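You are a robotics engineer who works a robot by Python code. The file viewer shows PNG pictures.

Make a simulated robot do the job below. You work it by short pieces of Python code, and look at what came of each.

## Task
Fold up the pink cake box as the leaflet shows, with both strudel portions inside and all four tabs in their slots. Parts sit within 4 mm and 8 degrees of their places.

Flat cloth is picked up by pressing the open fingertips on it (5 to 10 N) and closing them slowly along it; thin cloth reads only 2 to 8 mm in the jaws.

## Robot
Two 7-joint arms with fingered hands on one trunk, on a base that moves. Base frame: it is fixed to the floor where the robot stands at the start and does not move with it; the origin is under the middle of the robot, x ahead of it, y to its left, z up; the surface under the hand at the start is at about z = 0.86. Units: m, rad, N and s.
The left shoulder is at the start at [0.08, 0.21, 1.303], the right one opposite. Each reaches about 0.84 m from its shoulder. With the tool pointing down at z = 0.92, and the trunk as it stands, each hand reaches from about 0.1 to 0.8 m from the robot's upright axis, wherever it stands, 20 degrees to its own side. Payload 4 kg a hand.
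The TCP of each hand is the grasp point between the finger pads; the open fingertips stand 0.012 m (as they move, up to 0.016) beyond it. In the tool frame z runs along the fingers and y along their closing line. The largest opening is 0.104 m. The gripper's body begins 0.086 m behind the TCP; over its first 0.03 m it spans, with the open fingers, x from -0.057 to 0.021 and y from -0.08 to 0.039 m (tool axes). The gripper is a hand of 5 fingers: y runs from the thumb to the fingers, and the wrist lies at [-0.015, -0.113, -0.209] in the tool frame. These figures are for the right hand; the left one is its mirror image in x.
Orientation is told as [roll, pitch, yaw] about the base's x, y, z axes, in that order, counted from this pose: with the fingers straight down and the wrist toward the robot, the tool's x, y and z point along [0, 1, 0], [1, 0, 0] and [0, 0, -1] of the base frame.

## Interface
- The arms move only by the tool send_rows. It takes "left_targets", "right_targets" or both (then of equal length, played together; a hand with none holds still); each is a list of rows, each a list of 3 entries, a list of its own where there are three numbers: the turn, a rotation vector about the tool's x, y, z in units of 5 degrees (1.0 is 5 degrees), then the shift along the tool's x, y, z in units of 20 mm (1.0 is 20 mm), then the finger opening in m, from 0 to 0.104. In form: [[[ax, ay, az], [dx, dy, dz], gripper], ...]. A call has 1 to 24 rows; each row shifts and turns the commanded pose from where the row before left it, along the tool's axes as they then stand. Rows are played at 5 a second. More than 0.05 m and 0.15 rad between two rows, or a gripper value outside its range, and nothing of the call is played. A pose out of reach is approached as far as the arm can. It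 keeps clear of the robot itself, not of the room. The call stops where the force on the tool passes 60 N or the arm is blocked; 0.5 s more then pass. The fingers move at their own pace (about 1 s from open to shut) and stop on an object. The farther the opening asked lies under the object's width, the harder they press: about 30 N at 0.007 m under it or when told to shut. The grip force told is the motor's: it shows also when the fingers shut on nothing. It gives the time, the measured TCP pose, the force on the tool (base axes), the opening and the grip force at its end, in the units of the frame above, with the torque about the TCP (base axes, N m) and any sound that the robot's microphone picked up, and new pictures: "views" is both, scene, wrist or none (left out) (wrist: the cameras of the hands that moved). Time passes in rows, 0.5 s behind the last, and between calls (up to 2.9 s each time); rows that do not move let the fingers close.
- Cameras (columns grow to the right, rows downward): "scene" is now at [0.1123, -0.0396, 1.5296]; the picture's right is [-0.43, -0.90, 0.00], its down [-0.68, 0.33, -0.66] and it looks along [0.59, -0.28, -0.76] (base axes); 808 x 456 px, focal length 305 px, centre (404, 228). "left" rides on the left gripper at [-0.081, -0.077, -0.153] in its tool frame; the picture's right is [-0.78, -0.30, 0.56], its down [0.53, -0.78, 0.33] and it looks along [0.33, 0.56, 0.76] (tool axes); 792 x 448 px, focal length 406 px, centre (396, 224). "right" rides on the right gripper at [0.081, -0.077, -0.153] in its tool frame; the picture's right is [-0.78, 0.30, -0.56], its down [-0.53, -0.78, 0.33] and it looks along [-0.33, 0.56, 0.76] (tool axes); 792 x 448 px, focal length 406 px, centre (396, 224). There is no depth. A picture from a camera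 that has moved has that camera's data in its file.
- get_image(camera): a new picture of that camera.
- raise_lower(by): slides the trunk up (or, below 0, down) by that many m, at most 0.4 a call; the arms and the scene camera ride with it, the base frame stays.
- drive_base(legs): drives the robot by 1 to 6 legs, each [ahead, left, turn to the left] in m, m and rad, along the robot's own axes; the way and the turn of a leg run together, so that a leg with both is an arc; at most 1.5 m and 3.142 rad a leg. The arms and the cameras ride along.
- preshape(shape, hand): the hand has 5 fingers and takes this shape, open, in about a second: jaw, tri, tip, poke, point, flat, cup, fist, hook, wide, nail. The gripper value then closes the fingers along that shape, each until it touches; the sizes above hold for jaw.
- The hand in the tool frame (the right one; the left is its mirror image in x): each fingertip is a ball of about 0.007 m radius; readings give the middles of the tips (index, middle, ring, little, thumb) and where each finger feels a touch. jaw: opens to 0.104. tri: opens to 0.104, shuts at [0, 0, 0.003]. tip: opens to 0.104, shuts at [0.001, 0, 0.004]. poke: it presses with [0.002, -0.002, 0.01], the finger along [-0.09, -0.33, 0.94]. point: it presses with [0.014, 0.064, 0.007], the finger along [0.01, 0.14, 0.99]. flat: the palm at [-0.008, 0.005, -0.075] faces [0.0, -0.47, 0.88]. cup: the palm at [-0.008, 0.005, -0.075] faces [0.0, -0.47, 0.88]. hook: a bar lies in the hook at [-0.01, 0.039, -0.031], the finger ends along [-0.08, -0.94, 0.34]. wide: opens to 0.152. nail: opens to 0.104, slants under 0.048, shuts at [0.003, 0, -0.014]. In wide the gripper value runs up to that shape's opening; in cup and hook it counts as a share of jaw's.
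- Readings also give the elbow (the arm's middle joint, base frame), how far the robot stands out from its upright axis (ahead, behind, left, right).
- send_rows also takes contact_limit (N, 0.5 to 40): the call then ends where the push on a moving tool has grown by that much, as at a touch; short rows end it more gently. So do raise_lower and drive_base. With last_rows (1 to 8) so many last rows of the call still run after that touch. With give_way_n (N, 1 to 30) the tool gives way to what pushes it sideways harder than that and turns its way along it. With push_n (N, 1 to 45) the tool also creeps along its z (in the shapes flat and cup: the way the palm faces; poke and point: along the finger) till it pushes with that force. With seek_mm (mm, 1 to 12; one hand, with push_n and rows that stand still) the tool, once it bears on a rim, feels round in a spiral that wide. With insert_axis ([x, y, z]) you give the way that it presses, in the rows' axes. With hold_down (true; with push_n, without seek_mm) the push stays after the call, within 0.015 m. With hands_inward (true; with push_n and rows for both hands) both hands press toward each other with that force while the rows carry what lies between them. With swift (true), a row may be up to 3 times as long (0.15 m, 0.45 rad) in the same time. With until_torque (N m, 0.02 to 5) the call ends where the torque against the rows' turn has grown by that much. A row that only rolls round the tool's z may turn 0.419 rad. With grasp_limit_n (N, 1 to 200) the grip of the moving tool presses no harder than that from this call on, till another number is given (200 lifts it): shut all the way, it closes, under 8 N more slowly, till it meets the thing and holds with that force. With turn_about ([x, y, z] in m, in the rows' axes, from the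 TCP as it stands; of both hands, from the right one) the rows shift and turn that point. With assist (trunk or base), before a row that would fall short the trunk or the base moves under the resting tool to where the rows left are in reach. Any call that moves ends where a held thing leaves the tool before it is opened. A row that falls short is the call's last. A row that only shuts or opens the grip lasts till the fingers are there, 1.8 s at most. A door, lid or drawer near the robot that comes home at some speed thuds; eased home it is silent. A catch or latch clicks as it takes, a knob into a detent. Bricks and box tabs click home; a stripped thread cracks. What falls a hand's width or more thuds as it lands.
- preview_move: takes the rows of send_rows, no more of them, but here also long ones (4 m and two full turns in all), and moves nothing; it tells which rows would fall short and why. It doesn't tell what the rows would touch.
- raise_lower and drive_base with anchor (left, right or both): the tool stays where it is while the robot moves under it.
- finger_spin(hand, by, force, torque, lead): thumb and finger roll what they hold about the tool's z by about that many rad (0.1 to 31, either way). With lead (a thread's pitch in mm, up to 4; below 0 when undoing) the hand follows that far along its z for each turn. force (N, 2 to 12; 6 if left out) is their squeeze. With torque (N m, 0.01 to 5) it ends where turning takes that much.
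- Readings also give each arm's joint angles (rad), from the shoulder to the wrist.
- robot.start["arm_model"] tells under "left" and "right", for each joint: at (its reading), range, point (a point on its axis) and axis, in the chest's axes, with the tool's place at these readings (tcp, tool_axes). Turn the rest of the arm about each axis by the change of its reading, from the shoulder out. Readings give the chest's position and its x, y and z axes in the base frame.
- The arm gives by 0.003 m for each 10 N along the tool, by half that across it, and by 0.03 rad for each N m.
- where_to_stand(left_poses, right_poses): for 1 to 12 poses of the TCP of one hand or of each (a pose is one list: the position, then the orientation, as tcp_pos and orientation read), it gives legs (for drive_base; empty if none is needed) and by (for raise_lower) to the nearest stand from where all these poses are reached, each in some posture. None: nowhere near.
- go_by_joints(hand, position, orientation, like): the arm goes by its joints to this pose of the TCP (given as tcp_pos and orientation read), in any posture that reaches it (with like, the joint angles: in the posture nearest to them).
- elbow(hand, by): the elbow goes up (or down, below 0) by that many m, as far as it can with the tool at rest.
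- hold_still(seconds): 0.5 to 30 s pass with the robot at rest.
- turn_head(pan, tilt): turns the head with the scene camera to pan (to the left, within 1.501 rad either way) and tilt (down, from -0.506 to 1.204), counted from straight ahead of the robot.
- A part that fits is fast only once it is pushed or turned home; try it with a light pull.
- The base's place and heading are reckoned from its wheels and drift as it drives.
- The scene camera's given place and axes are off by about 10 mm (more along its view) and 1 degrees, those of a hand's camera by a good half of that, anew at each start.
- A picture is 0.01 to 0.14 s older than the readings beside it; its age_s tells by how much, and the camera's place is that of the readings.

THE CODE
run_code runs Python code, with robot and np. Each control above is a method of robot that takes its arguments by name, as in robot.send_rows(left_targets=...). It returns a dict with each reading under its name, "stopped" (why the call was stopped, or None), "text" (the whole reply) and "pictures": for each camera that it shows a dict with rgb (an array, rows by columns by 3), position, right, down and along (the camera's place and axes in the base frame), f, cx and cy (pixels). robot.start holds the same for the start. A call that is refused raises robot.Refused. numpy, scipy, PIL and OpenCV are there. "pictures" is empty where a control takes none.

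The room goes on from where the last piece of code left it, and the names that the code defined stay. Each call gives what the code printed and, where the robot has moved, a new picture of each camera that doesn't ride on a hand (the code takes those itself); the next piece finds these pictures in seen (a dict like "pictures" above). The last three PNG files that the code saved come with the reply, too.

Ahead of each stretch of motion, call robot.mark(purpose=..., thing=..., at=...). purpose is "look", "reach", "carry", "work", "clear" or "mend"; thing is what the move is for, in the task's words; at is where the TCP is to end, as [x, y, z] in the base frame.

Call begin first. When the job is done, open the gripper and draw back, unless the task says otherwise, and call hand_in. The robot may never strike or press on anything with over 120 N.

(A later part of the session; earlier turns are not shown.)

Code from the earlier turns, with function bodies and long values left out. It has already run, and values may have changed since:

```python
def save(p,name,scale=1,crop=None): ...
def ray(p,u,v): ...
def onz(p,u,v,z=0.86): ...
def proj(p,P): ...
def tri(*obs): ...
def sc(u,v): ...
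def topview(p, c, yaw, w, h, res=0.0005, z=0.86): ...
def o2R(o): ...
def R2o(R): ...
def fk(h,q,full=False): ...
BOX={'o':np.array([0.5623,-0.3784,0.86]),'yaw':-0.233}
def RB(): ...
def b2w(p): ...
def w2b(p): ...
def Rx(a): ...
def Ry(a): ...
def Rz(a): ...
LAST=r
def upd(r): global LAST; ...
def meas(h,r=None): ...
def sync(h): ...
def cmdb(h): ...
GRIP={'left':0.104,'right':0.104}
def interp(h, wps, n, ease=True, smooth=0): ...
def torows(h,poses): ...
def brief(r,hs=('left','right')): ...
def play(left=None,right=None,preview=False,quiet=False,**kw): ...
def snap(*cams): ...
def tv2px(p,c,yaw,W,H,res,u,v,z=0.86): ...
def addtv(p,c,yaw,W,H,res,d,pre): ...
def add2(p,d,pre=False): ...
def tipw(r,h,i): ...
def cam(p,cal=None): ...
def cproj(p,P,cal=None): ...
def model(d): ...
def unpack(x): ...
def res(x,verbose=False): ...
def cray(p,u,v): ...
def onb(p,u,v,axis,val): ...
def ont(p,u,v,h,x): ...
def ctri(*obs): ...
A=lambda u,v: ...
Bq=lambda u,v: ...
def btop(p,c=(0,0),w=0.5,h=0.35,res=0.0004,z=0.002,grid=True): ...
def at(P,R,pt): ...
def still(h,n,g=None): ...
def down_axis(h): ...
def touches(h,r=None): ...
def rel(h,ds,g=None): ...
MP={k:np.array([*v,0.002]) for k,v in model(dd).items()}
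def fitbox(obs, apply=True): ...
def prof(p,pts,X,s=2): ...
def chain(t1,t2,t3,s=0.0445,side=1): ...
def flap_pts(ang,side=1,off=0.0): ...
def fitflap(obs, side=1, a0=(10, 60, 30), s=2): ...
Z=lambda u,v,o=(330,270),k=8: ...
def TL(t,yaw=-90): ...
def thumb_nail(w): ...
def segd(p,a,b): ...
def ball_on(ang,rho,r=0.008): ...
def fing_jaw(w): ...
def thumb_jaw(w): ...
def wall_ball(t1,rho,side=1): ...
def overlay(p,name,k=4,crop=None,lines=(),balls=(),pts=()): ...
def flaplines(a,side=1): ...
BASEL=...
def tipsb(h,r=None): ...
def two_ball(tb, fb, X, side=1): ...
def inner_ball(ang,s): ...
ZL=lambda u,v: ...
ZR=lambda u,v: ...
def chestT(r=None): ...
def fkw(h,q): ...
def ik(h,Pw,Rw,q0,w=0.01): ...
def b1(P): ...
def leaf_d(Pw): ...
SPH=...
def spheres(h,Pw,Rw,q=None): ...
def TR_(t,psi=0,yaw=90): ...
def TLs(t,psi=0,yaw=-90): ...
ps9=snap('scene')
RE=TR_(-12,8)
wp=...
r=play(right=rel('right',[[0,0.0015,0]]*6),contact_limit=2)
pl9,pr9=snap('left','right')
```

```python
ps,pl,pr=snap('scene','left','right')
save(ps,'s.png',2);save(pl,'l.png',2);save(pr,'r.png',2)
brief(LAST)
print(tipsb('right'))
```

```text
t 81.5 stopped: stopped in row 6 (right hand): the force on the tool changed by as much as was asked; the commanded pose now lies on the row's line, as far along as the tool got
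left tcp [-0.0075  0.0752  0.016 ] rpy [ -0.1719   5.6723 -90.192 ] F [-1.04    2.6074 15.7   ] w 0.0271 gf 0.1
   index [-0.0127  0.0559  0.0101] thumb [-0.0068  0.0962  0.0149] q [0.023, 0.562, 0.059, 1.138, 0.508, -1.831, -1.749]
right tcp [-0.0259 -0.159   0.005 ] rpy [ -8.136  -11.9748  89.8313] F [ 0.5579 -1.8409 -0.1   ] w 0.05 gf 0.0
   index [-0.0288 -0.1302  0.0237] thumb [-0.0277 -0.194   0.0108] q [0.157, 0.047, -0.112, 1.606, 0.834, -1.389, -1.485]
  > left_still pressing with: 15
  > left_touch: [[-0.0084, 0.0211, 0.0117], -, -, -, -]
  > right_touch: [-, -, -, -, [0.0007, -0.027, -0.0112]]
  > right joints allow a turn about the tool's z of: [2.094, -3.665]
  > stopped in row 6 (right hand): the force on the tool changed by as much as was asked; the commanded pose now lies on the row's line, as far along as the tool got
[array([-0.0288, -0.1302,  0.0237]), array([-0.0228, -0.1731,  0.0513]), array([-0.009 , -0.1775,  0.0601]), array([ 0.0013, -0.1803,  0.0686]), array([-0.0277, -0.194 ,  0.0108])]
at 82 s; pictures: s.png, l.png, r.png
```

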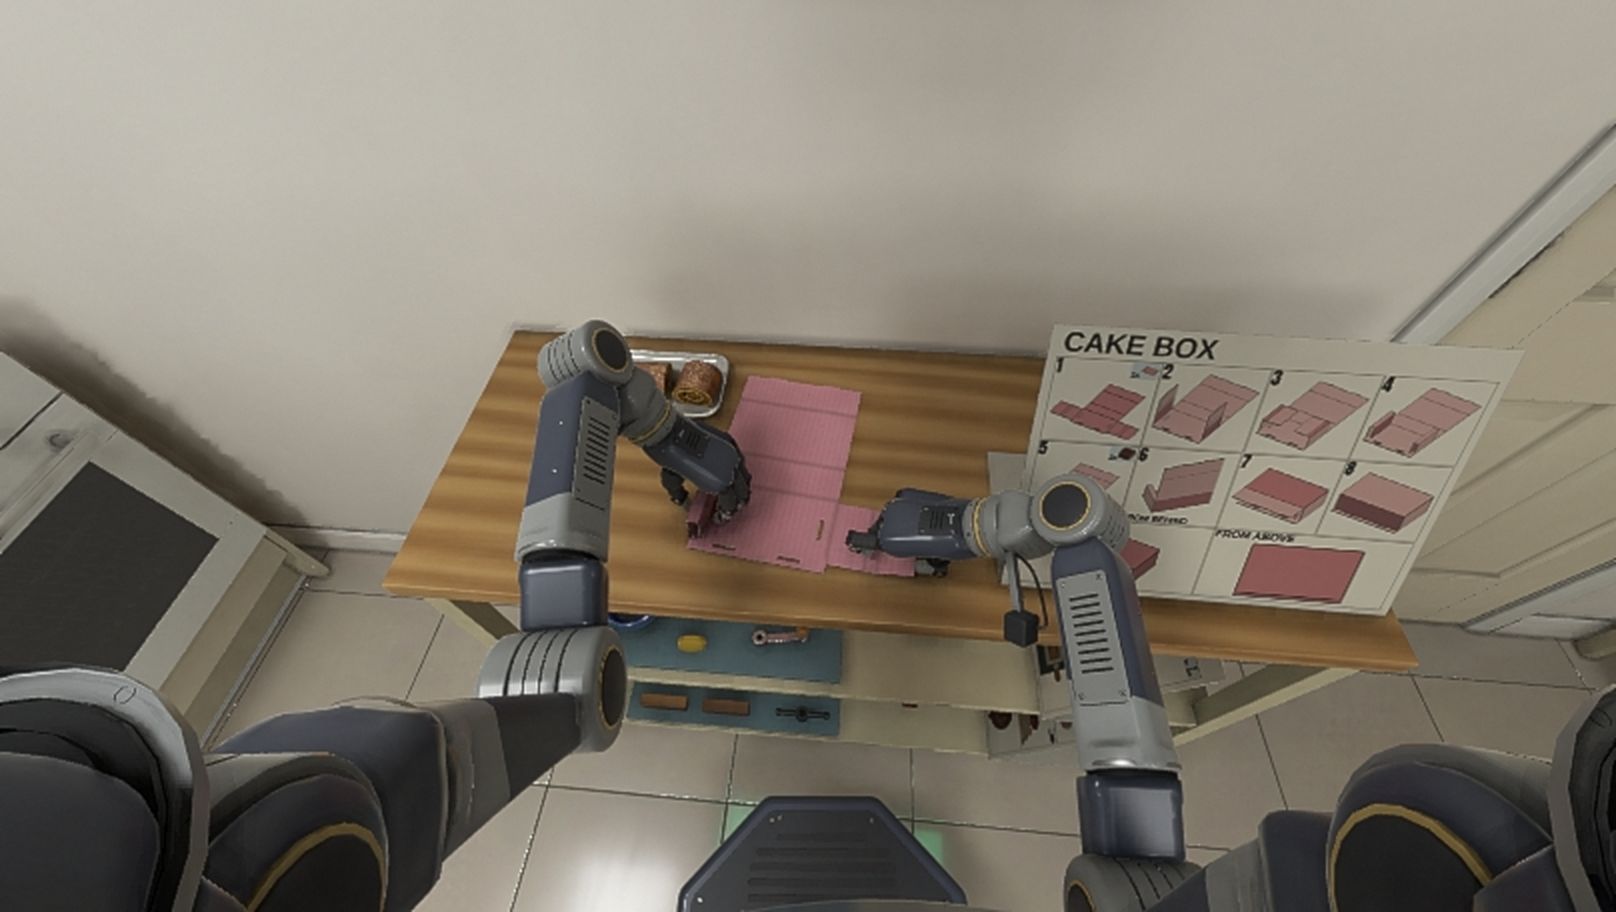

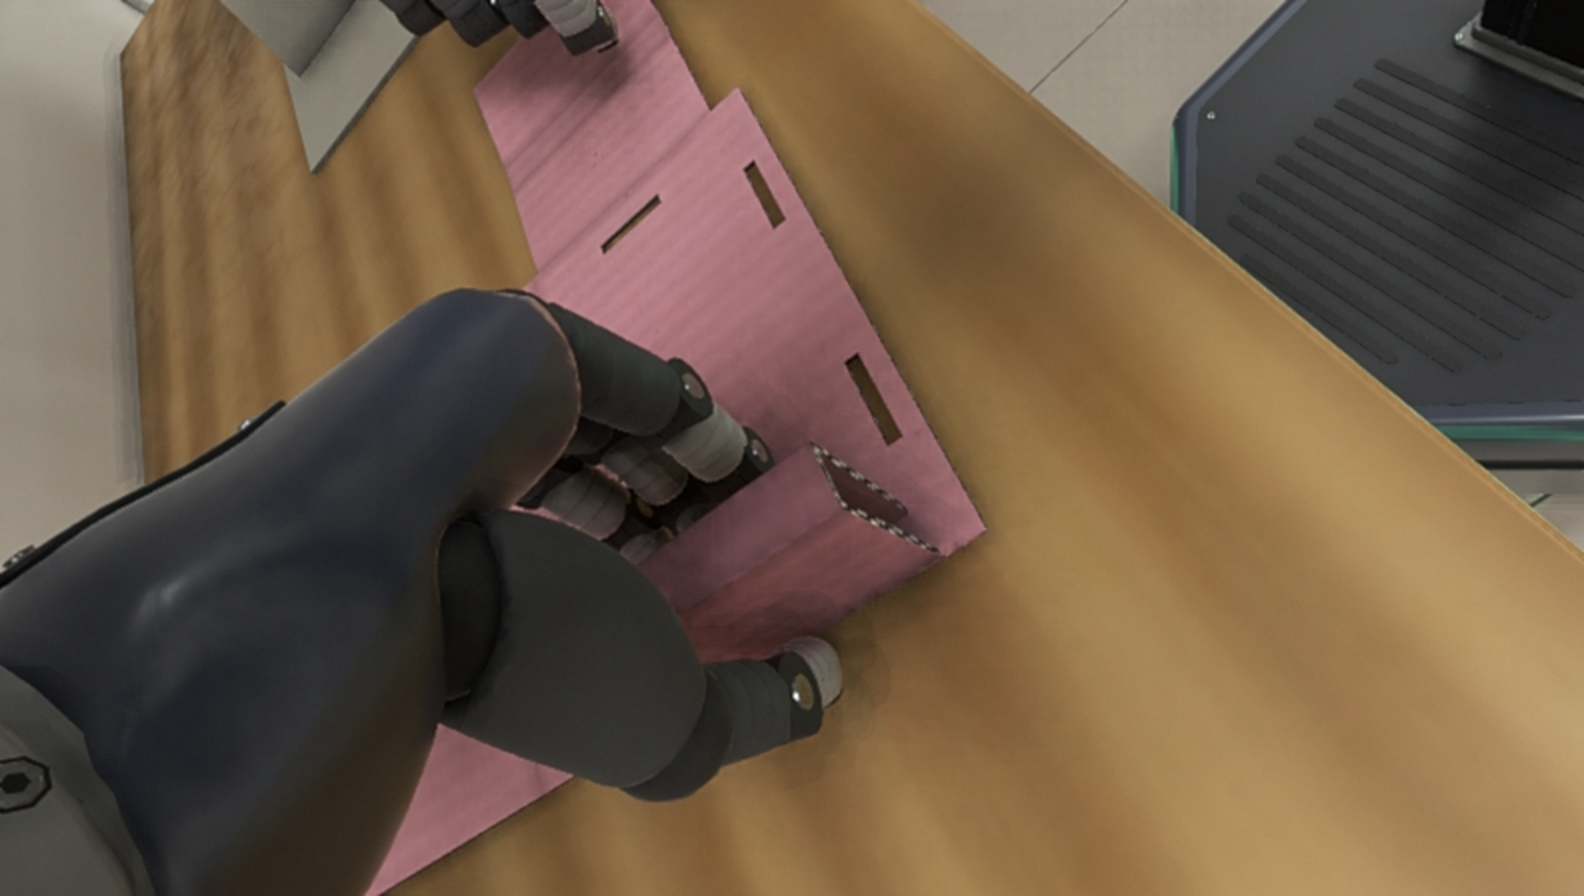

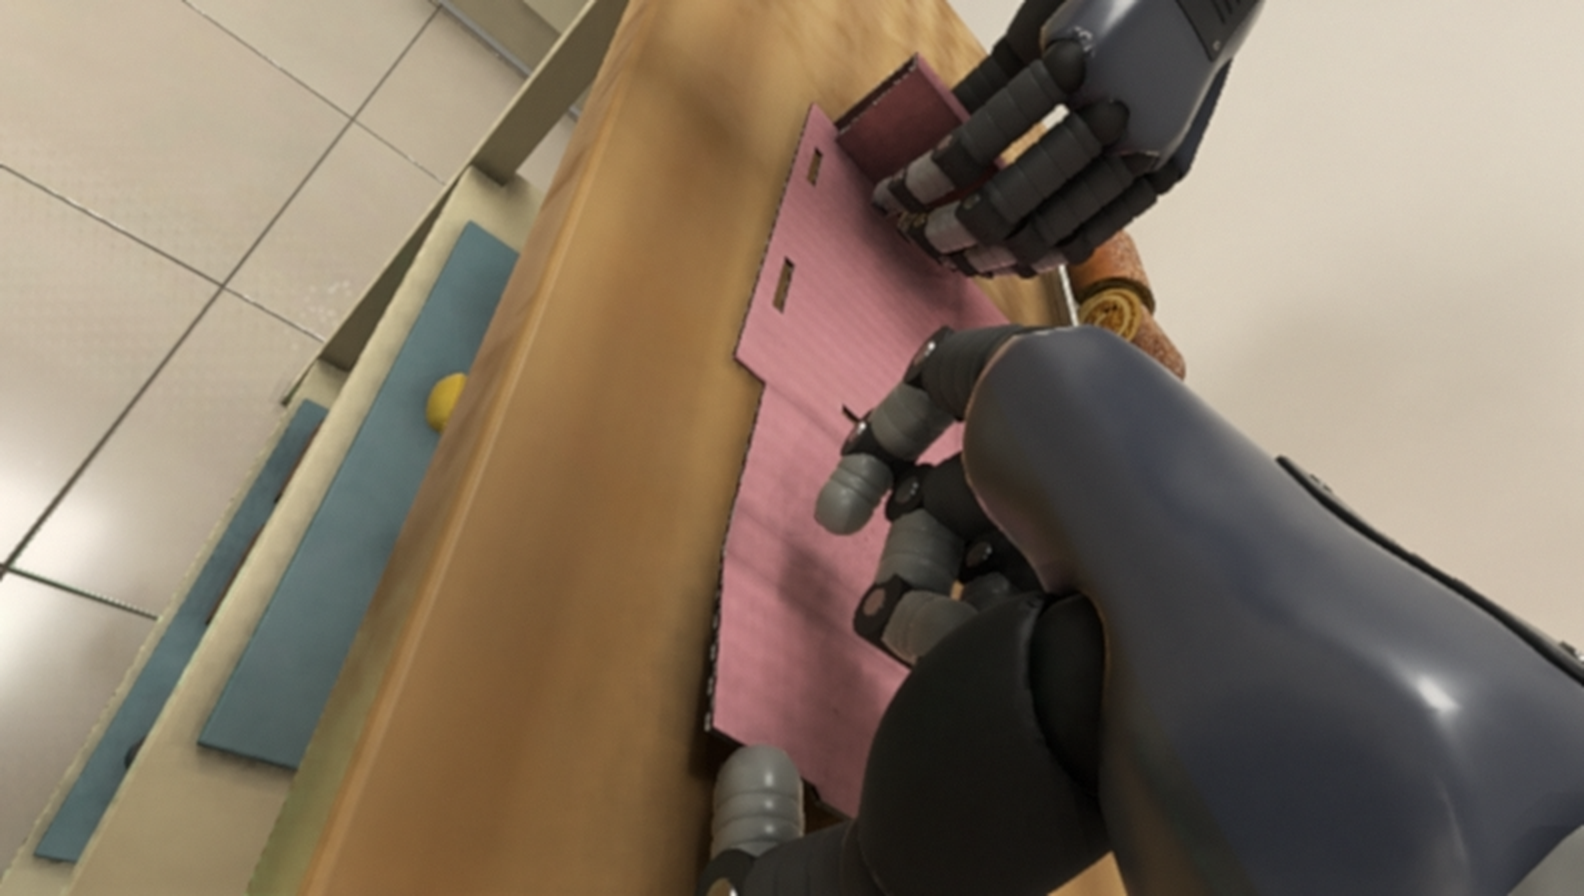

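```python
R=TR_(-12,8);tn=thumb_nail(0.05)
p0,R0c=cmdb('right');tb0=p0+R0c@tn;print(tb0)
Xr=-0.0277
path=[(0.1925,0.0125),(0.1880,0.023),(0.177,0.040),(0.158,0.054),(0.141,0.059),(0.131,0.057)]
wps=[(at([Xr,-y,z],R,tn),R,0.05) for y,z in path]
rows=interp('right',wps,14,ease=False,smooth=1)
robot.mark(purpose='work',thing='right side flap of the cake box',at=b2w(rows[-1][0]).tolist())
r=play(right=rows,contact_limit=9)
pr,pl=snap('right','left');save(pr,'r.png',2);save(pl,'l.png',2)
```

```text
[-0.0277 -0.1941  0.01  ]
t 85.4 stopped: None
left tcp [-0.0064  0.0752  0.0156] rpy [ -0.0573   5.6723 -90.192 ] F [-1.7515  2.9295 16.9   ] w 0.0266 gf 0.1
   index [-0.0127  0.0557  0.0098] thumb [-0.0057  0.0963  0.0145] q [0.023, 0.562, 0.061, 1.138, 0.508, -1.831, -1.749]
right tcp [-0.026  -0.095   0.0505] rpy [ -7.9641 -11.9748  90.1751] F [-0.1829 -0.3107  0.5   ] w 0.05 gf 0.1
   index [-0.0291 -0.0662  0.0692] thumb [-0.0276 -0.13    0.0563] q [0.03, 0.138, -0.206, 1.67, 0.768, -1.347, -1.218]
  > left_still pressing with: 15
  > left_touch: [[-0.0101, 0.0202, 0.0126], -, -, -, -]
  > right_touch: [-, -, -, -, [-0.0033, -0.0279, -0.0053]]
  > right joints allow a turn about the tool's z of: [2.793, -2.967]
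at 85 s; pictures: scene, r.png, l.png
```

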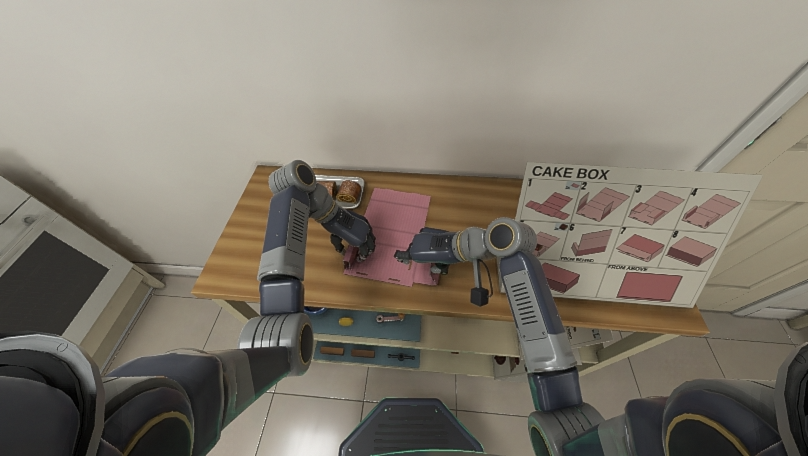

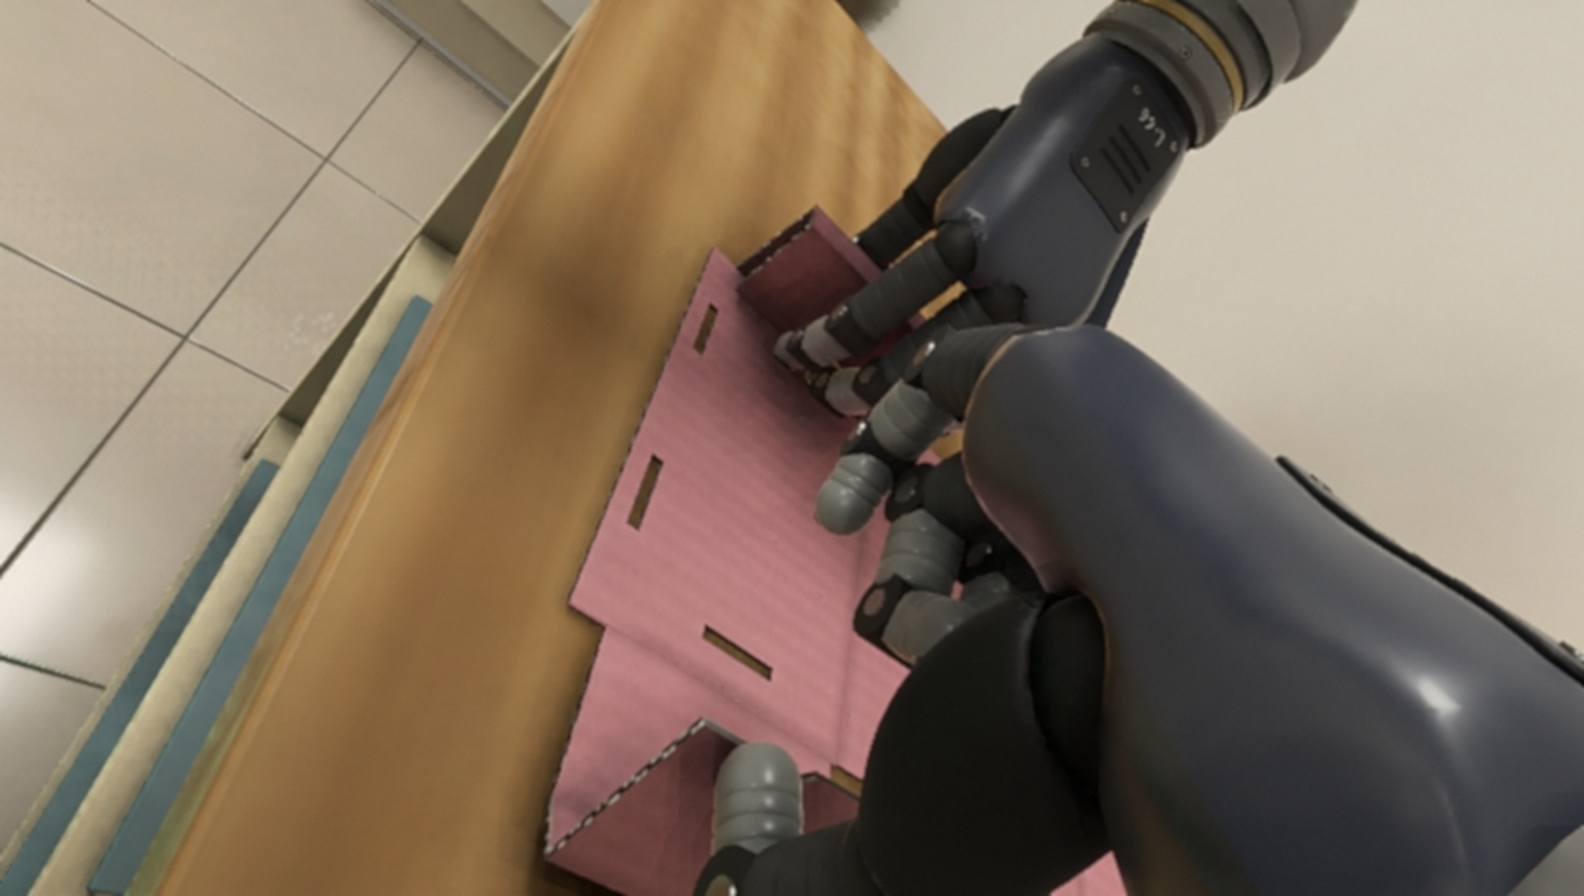

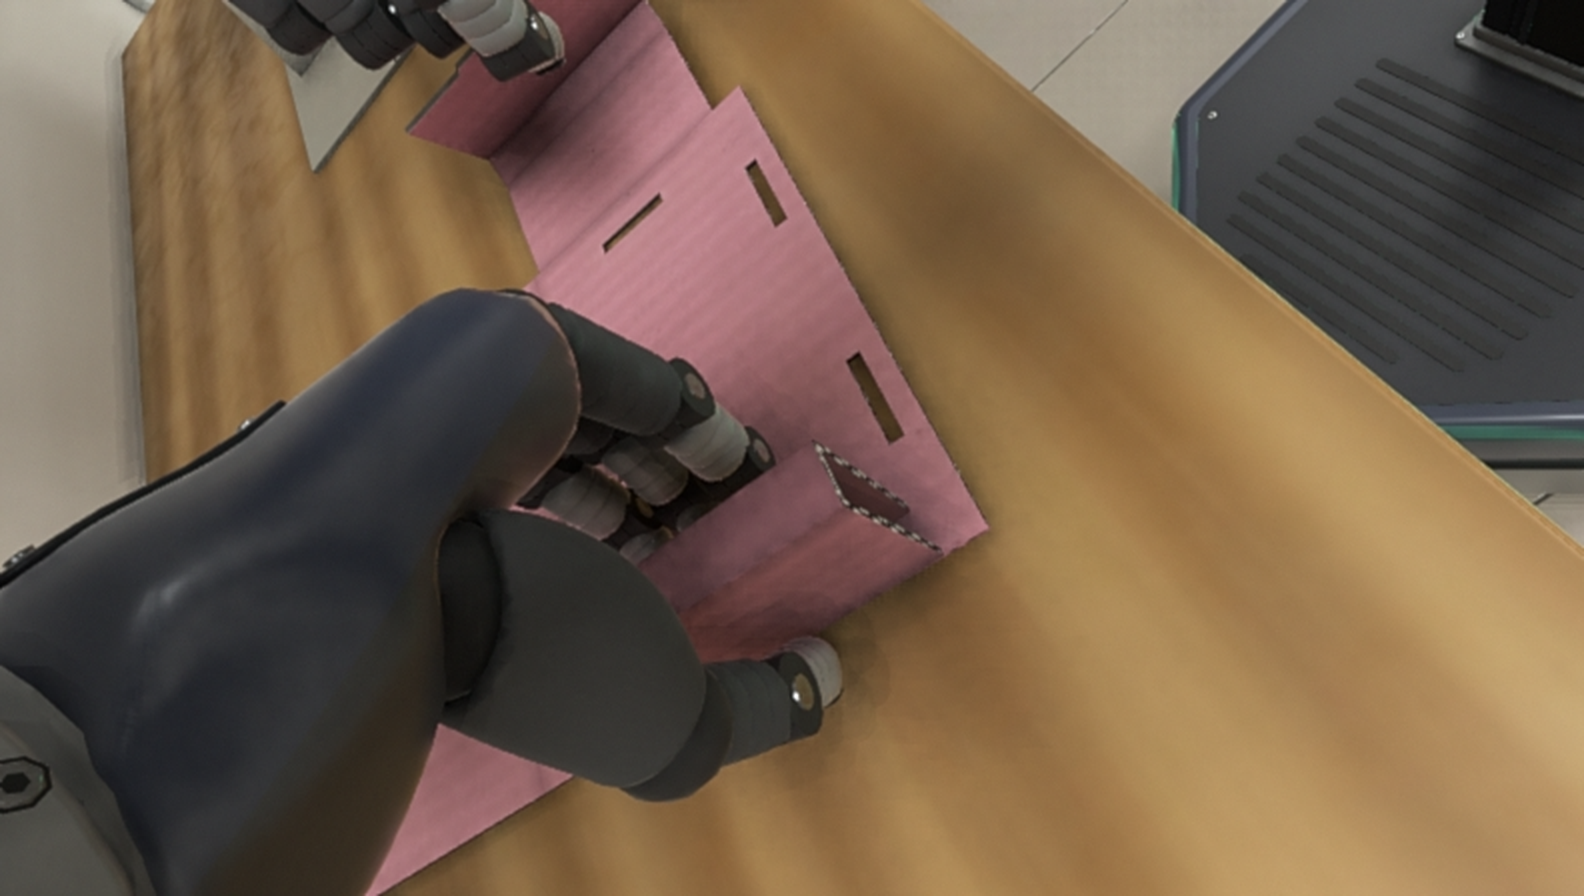

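```python
save(pr,'r.png',8,(250,280,450,448));save(pl,'l.png',6,(180,0,420,160))
print(touches('right'))
```

```text
([None, None, None, None, [-0.0033, -0.0279, -0.0053]], [None, None, None, None, array([-0.0234, -0.1235,  0.0503])])
at 85 s; pictures: r.png, l.png
```

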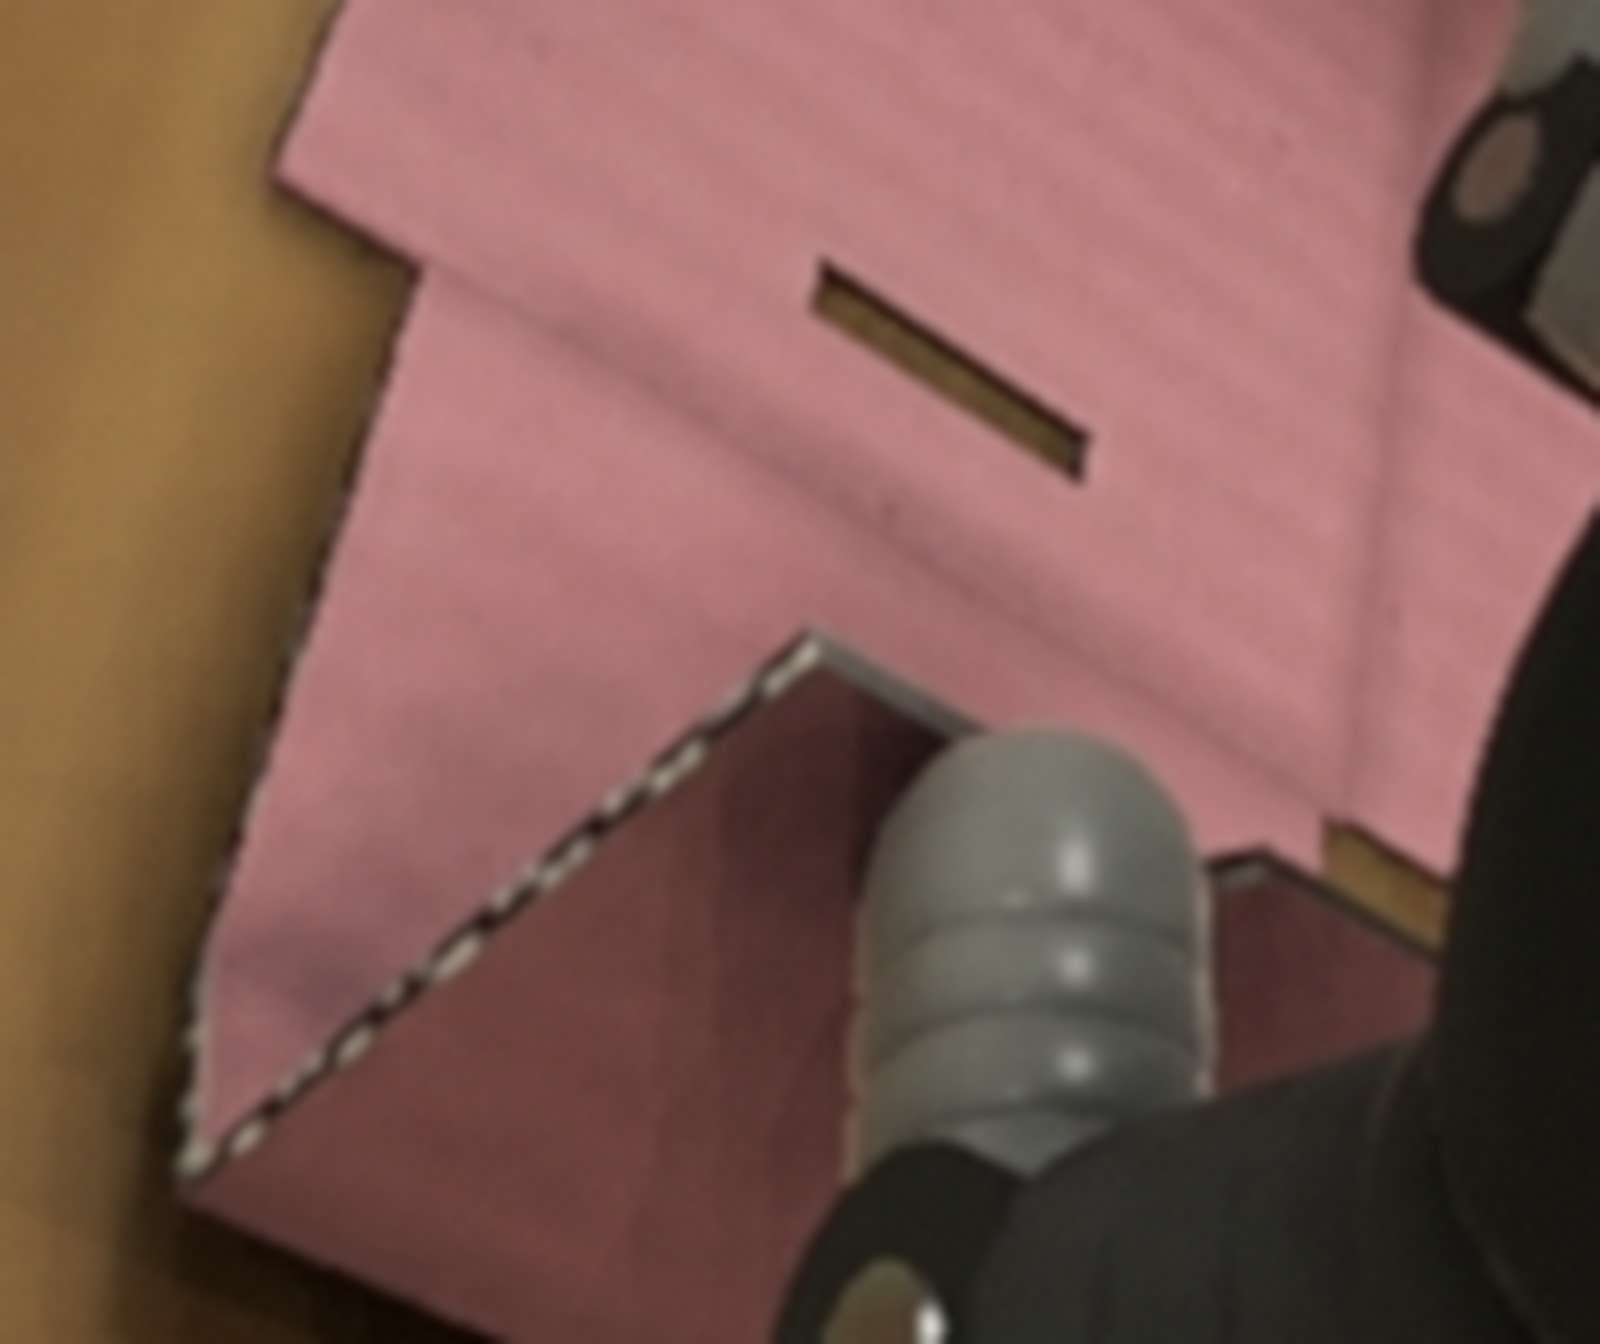

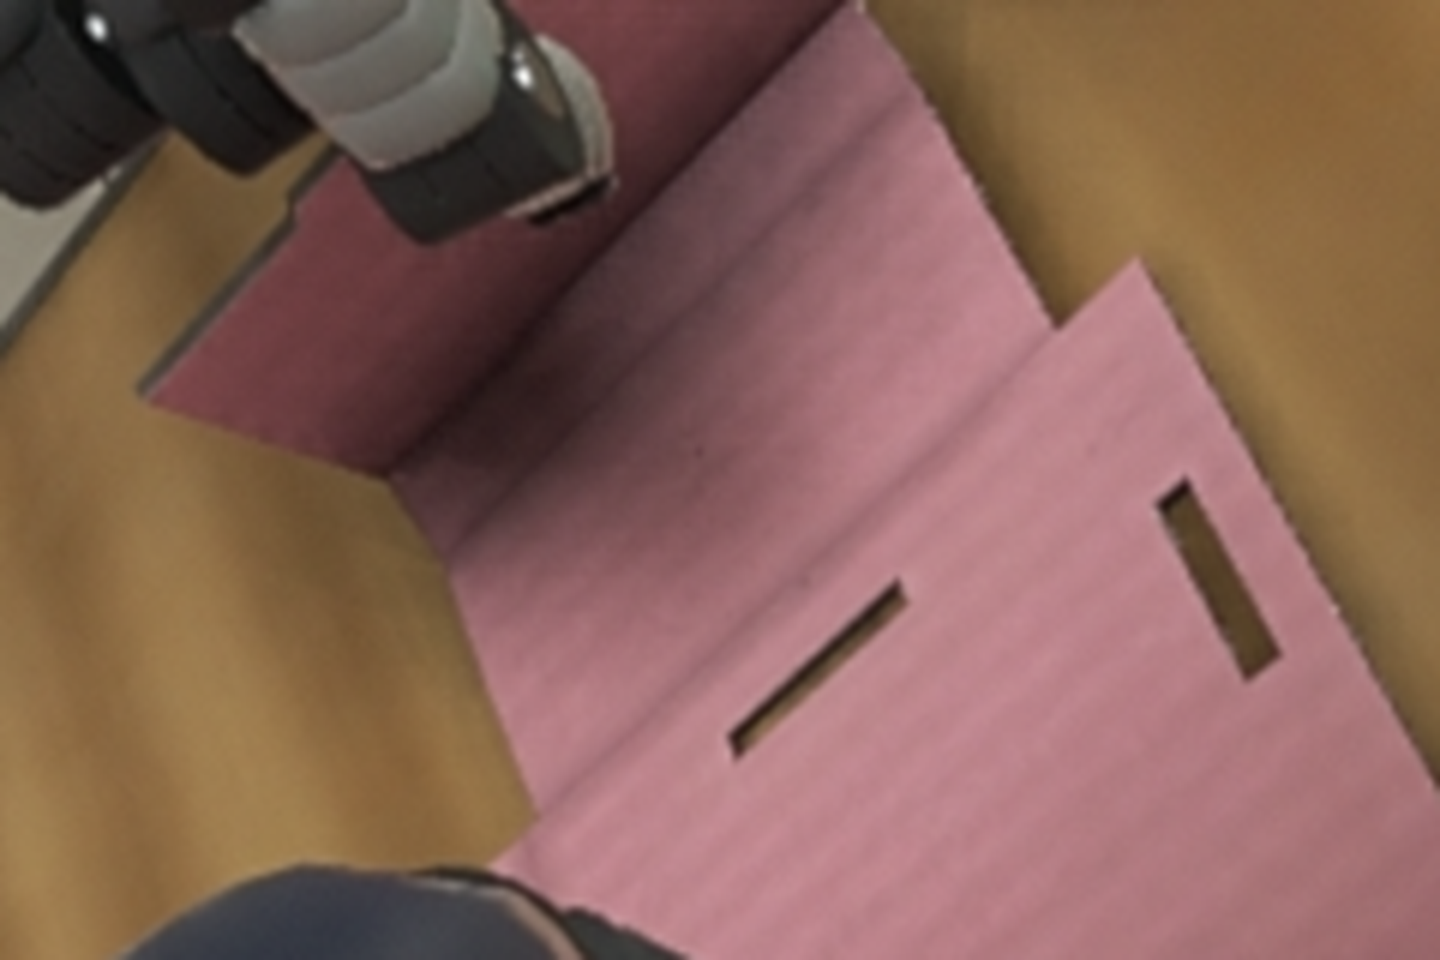

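```python
zr=lambda u,v:Z(u,v,(250,280),8); zl=lambda u,v:Z(u,v,(180,0),6)
obs=[(pr,[('FR',*zr(275,178)),('RRF',*zr(420,268)),('SR',*zr(950,368)),('c2f',*zr(212,950)),('c3f',*zr(185,1180)),('ef',*zr(815,640))]),
     (pl,[('FR',*zl(1138,255)),('RRF',*zl(1057,328)),('SR',*zl(818,668)),('RRB',*zl(540,818)),('c2b',*zl(447,562)),('c3b',*zl(388,475)),('eb',*zl(140,395)),('c3f',*zl(858,5))])]
a=fitflap(obs,-1,(3,20,85))
overlay(pr,'r.png',6,(250,280,450,448),lines=flaplines(a,-1),balls=[tipsb('right')[4]])
print({k:v for k,v in MP.items()})
```

```text
angles [ 5.  21.3 91.7] +- [0.6 1.9 1.6] cost 16.1 shifts [array([-0.0019,  0.002 , -0.0016]), array([ 0.0018, -0.001 , -0.0018])]
[[-0.084, 0.001], [-0.1283, 0.0049], [-0.1415, 0.0114], [-0.1206, 0.0506]]
{'FL': array([-0.0547,  0.0841,  0.002 ]), 'FR': array([-0.0547, -0.0841,  0.002 ]), 'LRF': array([-0.0432,  0.0841,  0.002 ]), 'RRF': array([-0.0432, -0.0841,  0.002 ]), 'LRB': array([0.0434, 0.0841, 0.002 ]), 'RRB': array([ 0.0434, -0.0841,  0.002 ]), 'LEF': array([-0.0407,  0.1874,  0.002 ]), 'REF': array([-0.0407, -0.1874,  0.002 ]), 'LEB': array([0.0407, 0.1874, 0.002 ]), 'REB': array([ 0.0407, -0.1874,  0.002 ]), 'TL': array([0.2339, 0.0841, 0.002 ]), 'TR': array([ 0.2339, -0.0841,  0.002 ]), 'SL': array([0.    , 0.0698, 0.002 ]), 'SR': array([ 0.    , -0.0698,  0.002 ]), 'SFL': array([-0.0458,  0.0398,  0.002 ]), 'SFR': array([-0.0458, -0.0398,  0.002 ])}
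at 85 s; pictures: r.png
```

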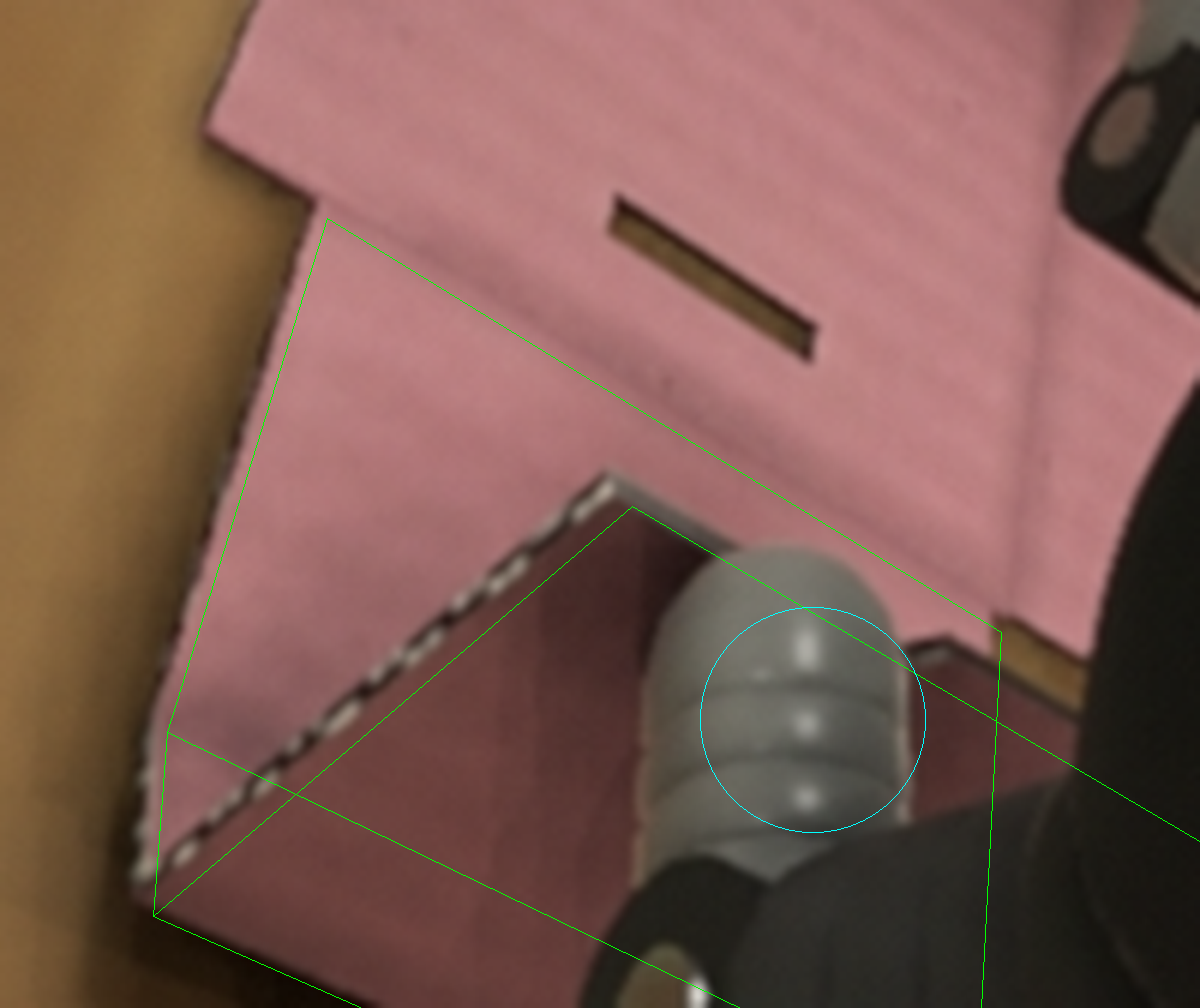

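```python
print(SPH)
def clear(h,pb,Rb,q0=None,other=None):
    q0=np.array(LAST[h+'_joint angles']) if q0 is None else q0
    Pw,Rw=b2w(pb),RB()@Rb;q,e=ik(h,Pw,Rw,q0)
    S=spheres(h,Pw,Rw,q);o='left' if h=='right' else 'right'
    if other is None: So=spheres(o,np.array(LAST[o+'_tcp_pos']),o2R(LAST[o+'_orientation']),np.array(LAST[o+'_joint angles']))
    else: So=other
    dh=min(np.linalg.norm(a-b)-ra-rb for a,ra in S for b,rb in So);dl=min(leaf_d(a)-ra for a,ra in S)
    return q.round(2),round(e,4),'hands',round(dh,3),'leaf',round(dl,3)
PP=np.array([0.003,0,-0.016])
def pinch_pose(a,tilt,s=0.037,X=-0.026,psi=8):
    c=chain(*a,s=s,side=-1)[-1];R=TR_(tilt,psi);return (at([X,*c],R,PP),R,0.0)
for a,t in [((0,15,97),22),((0,50,90),45),((0,72,90),50),((0,72,90),56),((25,55,75),50),((52,42,55),50),((52,42,55),56)]:
    p,R,_=pinch_pose(a,t);print(a,t,p,clear('right',p,R))
```

```text
[([0, -0.055, -0.025], 0.012), ([0, -0.05, -0.055], 0.016), ([0, -0.045, -0.09], 0.028), ([-0.04, 0.0, -0.09], 0.025), ([0, 0.02, -0.09], 0.022), ([-0.045, 0.035, -0.04], 0.014), ([0, 0.055, -0.04], 0.012), ([-0.015, -0.035, -0.125], 0.04), ([-0.015, -0.07, -0.153], 0.042), ([-0.015, -0.113, -0.209], 0.065), ([0.081, -0.077, -0.153], 0.033)]
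(0, 15, 97) 22 [-0.0208 -0.1346  0.0248] (array([-0.09,  0.34, -0.37,  1.56,  0.26, -1.62, -0.93]), np.float64(0.0001), 'hands', np.float64(0.064), 'leaf', np.float64(0.103))
(0, 50, 90) 45 [-0.0208 -0.1205  0.0251] (array([-0.27,  0.58, -0.52,  1.24,  0.11, -1.8 , -0.72]), np.float64(0.0001), 'hands', np.float64(0.036), 'leaf', np.float64(0.137))
(0, 72, 90) 50 [-0.0208 -0.1097  0.0165] (array([-0.34,  0.65, -0.55,  1.1 ,  0.11, -1.79, -0.67]), np.float64(0.0002), 'hands', np.float64(0.019), 'leaf', np.float64(0.151))
(0, 72, 90) 56 [-0.0208 -0.1106  0.0178] (array([-0.38,  0.7 , -0.59,  0.98,  0.11, -1.82, -0.64]), np.float64(0.0002), 'hands', np.float64(0.014), 'leaf', np.float64(0.157))
(25, 55, 75) 50 [-0.0208 -0.1052  0.04  ] (array([-0.34,  0.68, -0.55,  1.13,  0.13, -1.85, -0.67]), np.float64(0.0002), 'hands', np.float64(0.024), 'leaf', np.float64(0.158))
(52, 42, 55) 50 [-0.0208 -0.0905  0.0599] (array([-0.37,  0.74, -0.55,  1.11,  0.15, -1.89, -0.65]), np.float64(0.0002), 'hands', np.float64(0.018), 'leaf', np.float64(0.175))
(52, 42, 55) 56 [-0.0208 -0.0914  0.0612] (array([-0.42,  0.79, -0.58,  1.  ,  0.14, -1.92, -0.63]), np.float64(0.0002), 'hands', np.float64(0.015), 'leaf', np.float64(0.18))
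at 85 s; pictures: none, as the robot has not moved
```

```python
seq=[(0.1310,0.0530,-10,0.05),(0.1325,0.0490,-7,0.05),(0.1338,0.0455,-3,0.046),(0.1342,0.0435,2,0.038),(0.1340,0.0428,7,0.029),(0.1335,0.0425,12,0.020),(0.1330,0.0425,17,0.011),(0.1327,0.0425,21,0.003),(0.1325,0.0425,23,0.0),(0.1325,0.0425,23,0.0)]
rows=[]
for y,z,t,w in seq:
    R=TR_(t,8);rows.append((at([-0.0265,-y,z],R,thumb_nail(max(w,0.002))),R,w))
robot.mark(purpose='work',thing='right side flap of the cake box',at=b2w(rows[-1][0]).tolist())
r=play(right=rows,grasp_limit_n=9)
print(touches('right'))
pr,pl=snap('right','left');save(pr,'r.png',2);save(pl,'l.png',2)
```

```text
t 87.9 stopped: None
left tcp [-0.0064  0.0752  0.0159] rpy [ -0.0573   5.6723 -90.0774] F [-1.04    2.6074 16.5   ] w 0.0259 gf 0.1
   index [-0.0126  0.0557  0.0101] thumb [-0.0058  0.0963  0.0148] q [0.023, 0.562, 0.061, 1.141, 0.508, -1.831, -1.747]
right tcp [-0.0251 -0.1296  0.0253] rpy [-7.8495 22.9183 90.2324] F [ 0.7086 -0.5458 -0.1   ] w 0.0198 gf 9.2
   index [-0.0307 -0.111   0.0341] thumb [-0.0293 -0.1369  0.0456] q [-0.119, 0.34, -0.372, 1.562, 0.244, -1.628, -0.909]
  > left_still pressing with: 15
  > left_touch: [[-0.0101, 0.0207, 0.0119], -, -, -, -]
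  > right_touch: [-, -, -, -, [0.0021, -0.0073, -0.017]]
  > right joints allow a turn about the tool's z of: [3.665, -2.618]
([None, None, None, None, [0.0021, -0.0073, -0.017]], [None, None, None, None, array([-0.0295, -0.1299,  0.0434])])
at 89 s; pictures: scene, r.png, l.png
```

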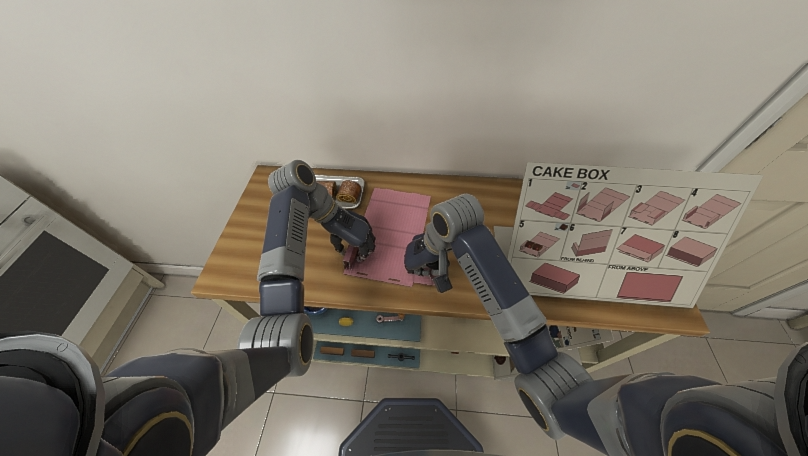

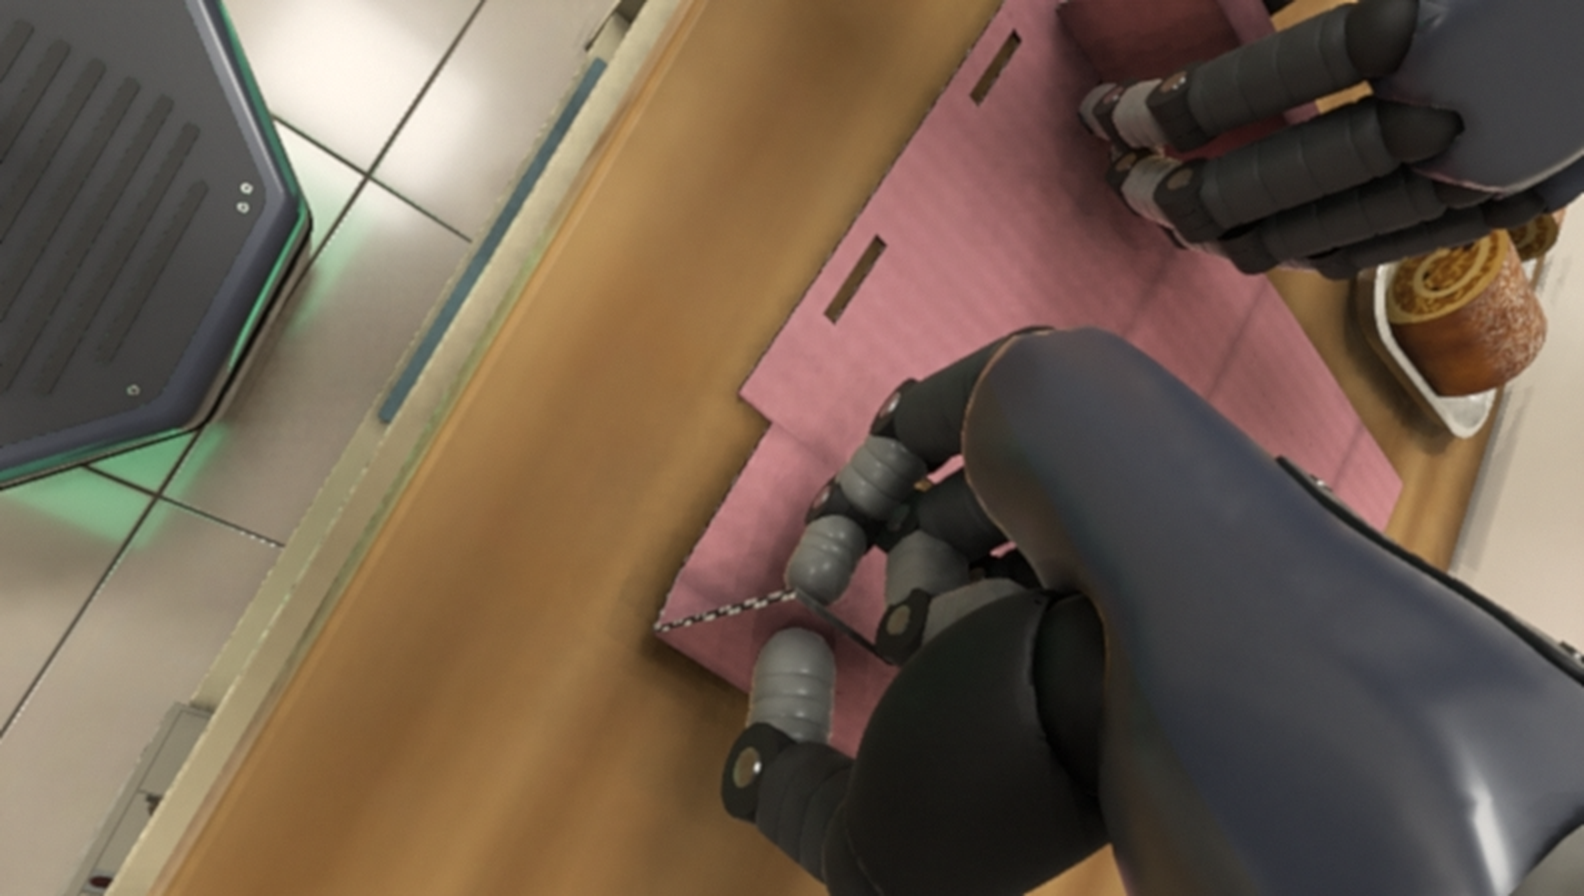

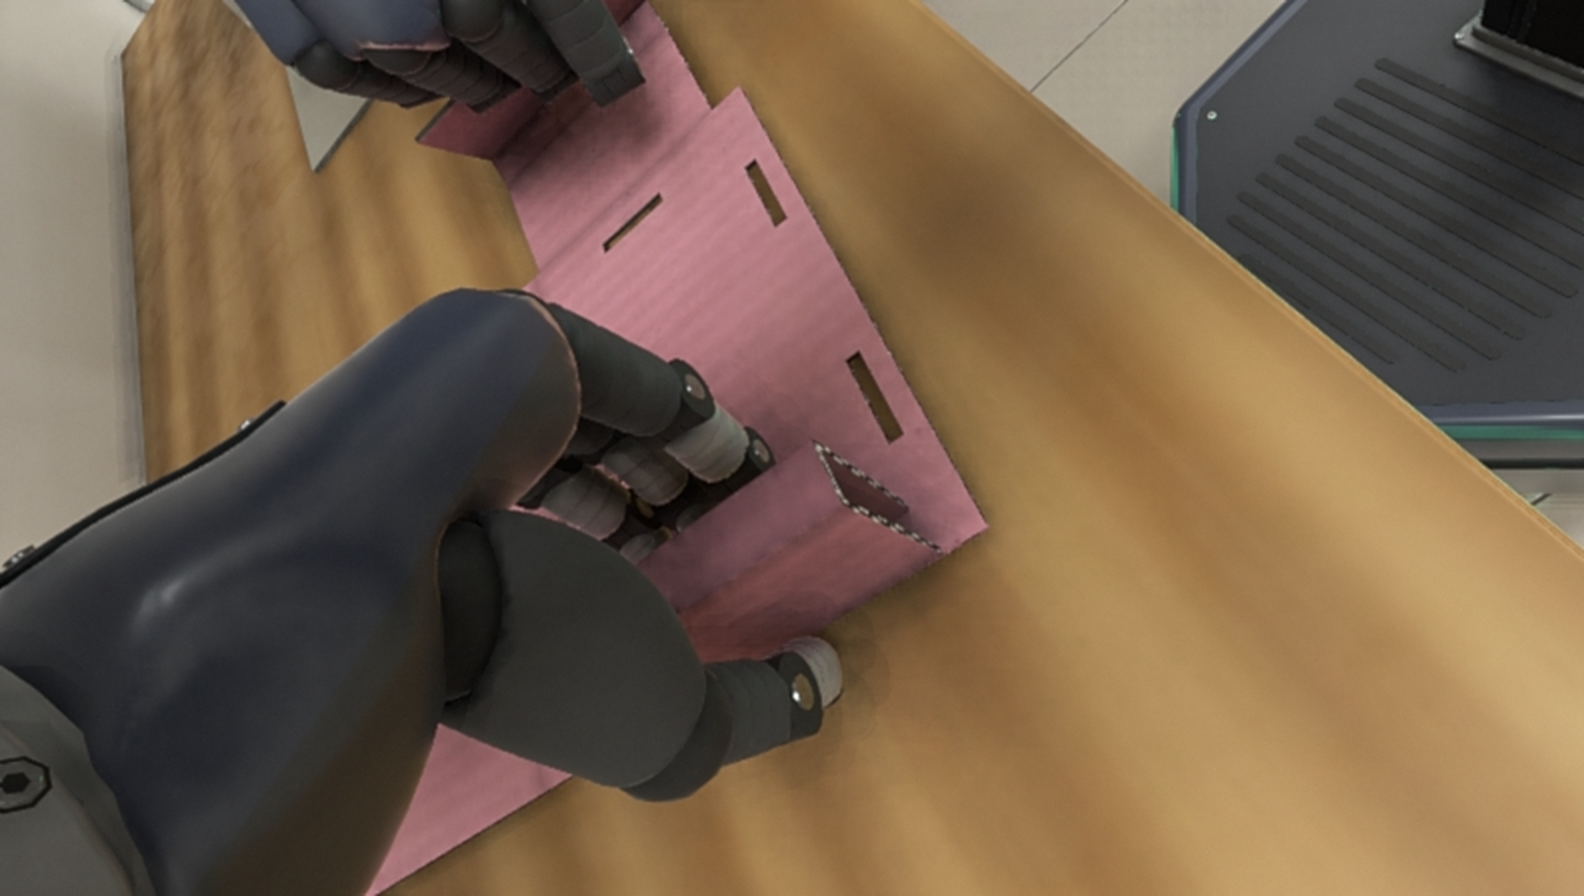

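```python
g=robot.get_image(camera='right');print(g['text'][:1500])
pr=g['pictures']['right'];pr['cam']='right';pr['r']=LAST;save(pr,'r.png',6,(290,200,500,400))
```

```text
taken
at 89 s; pictures: r.png
```

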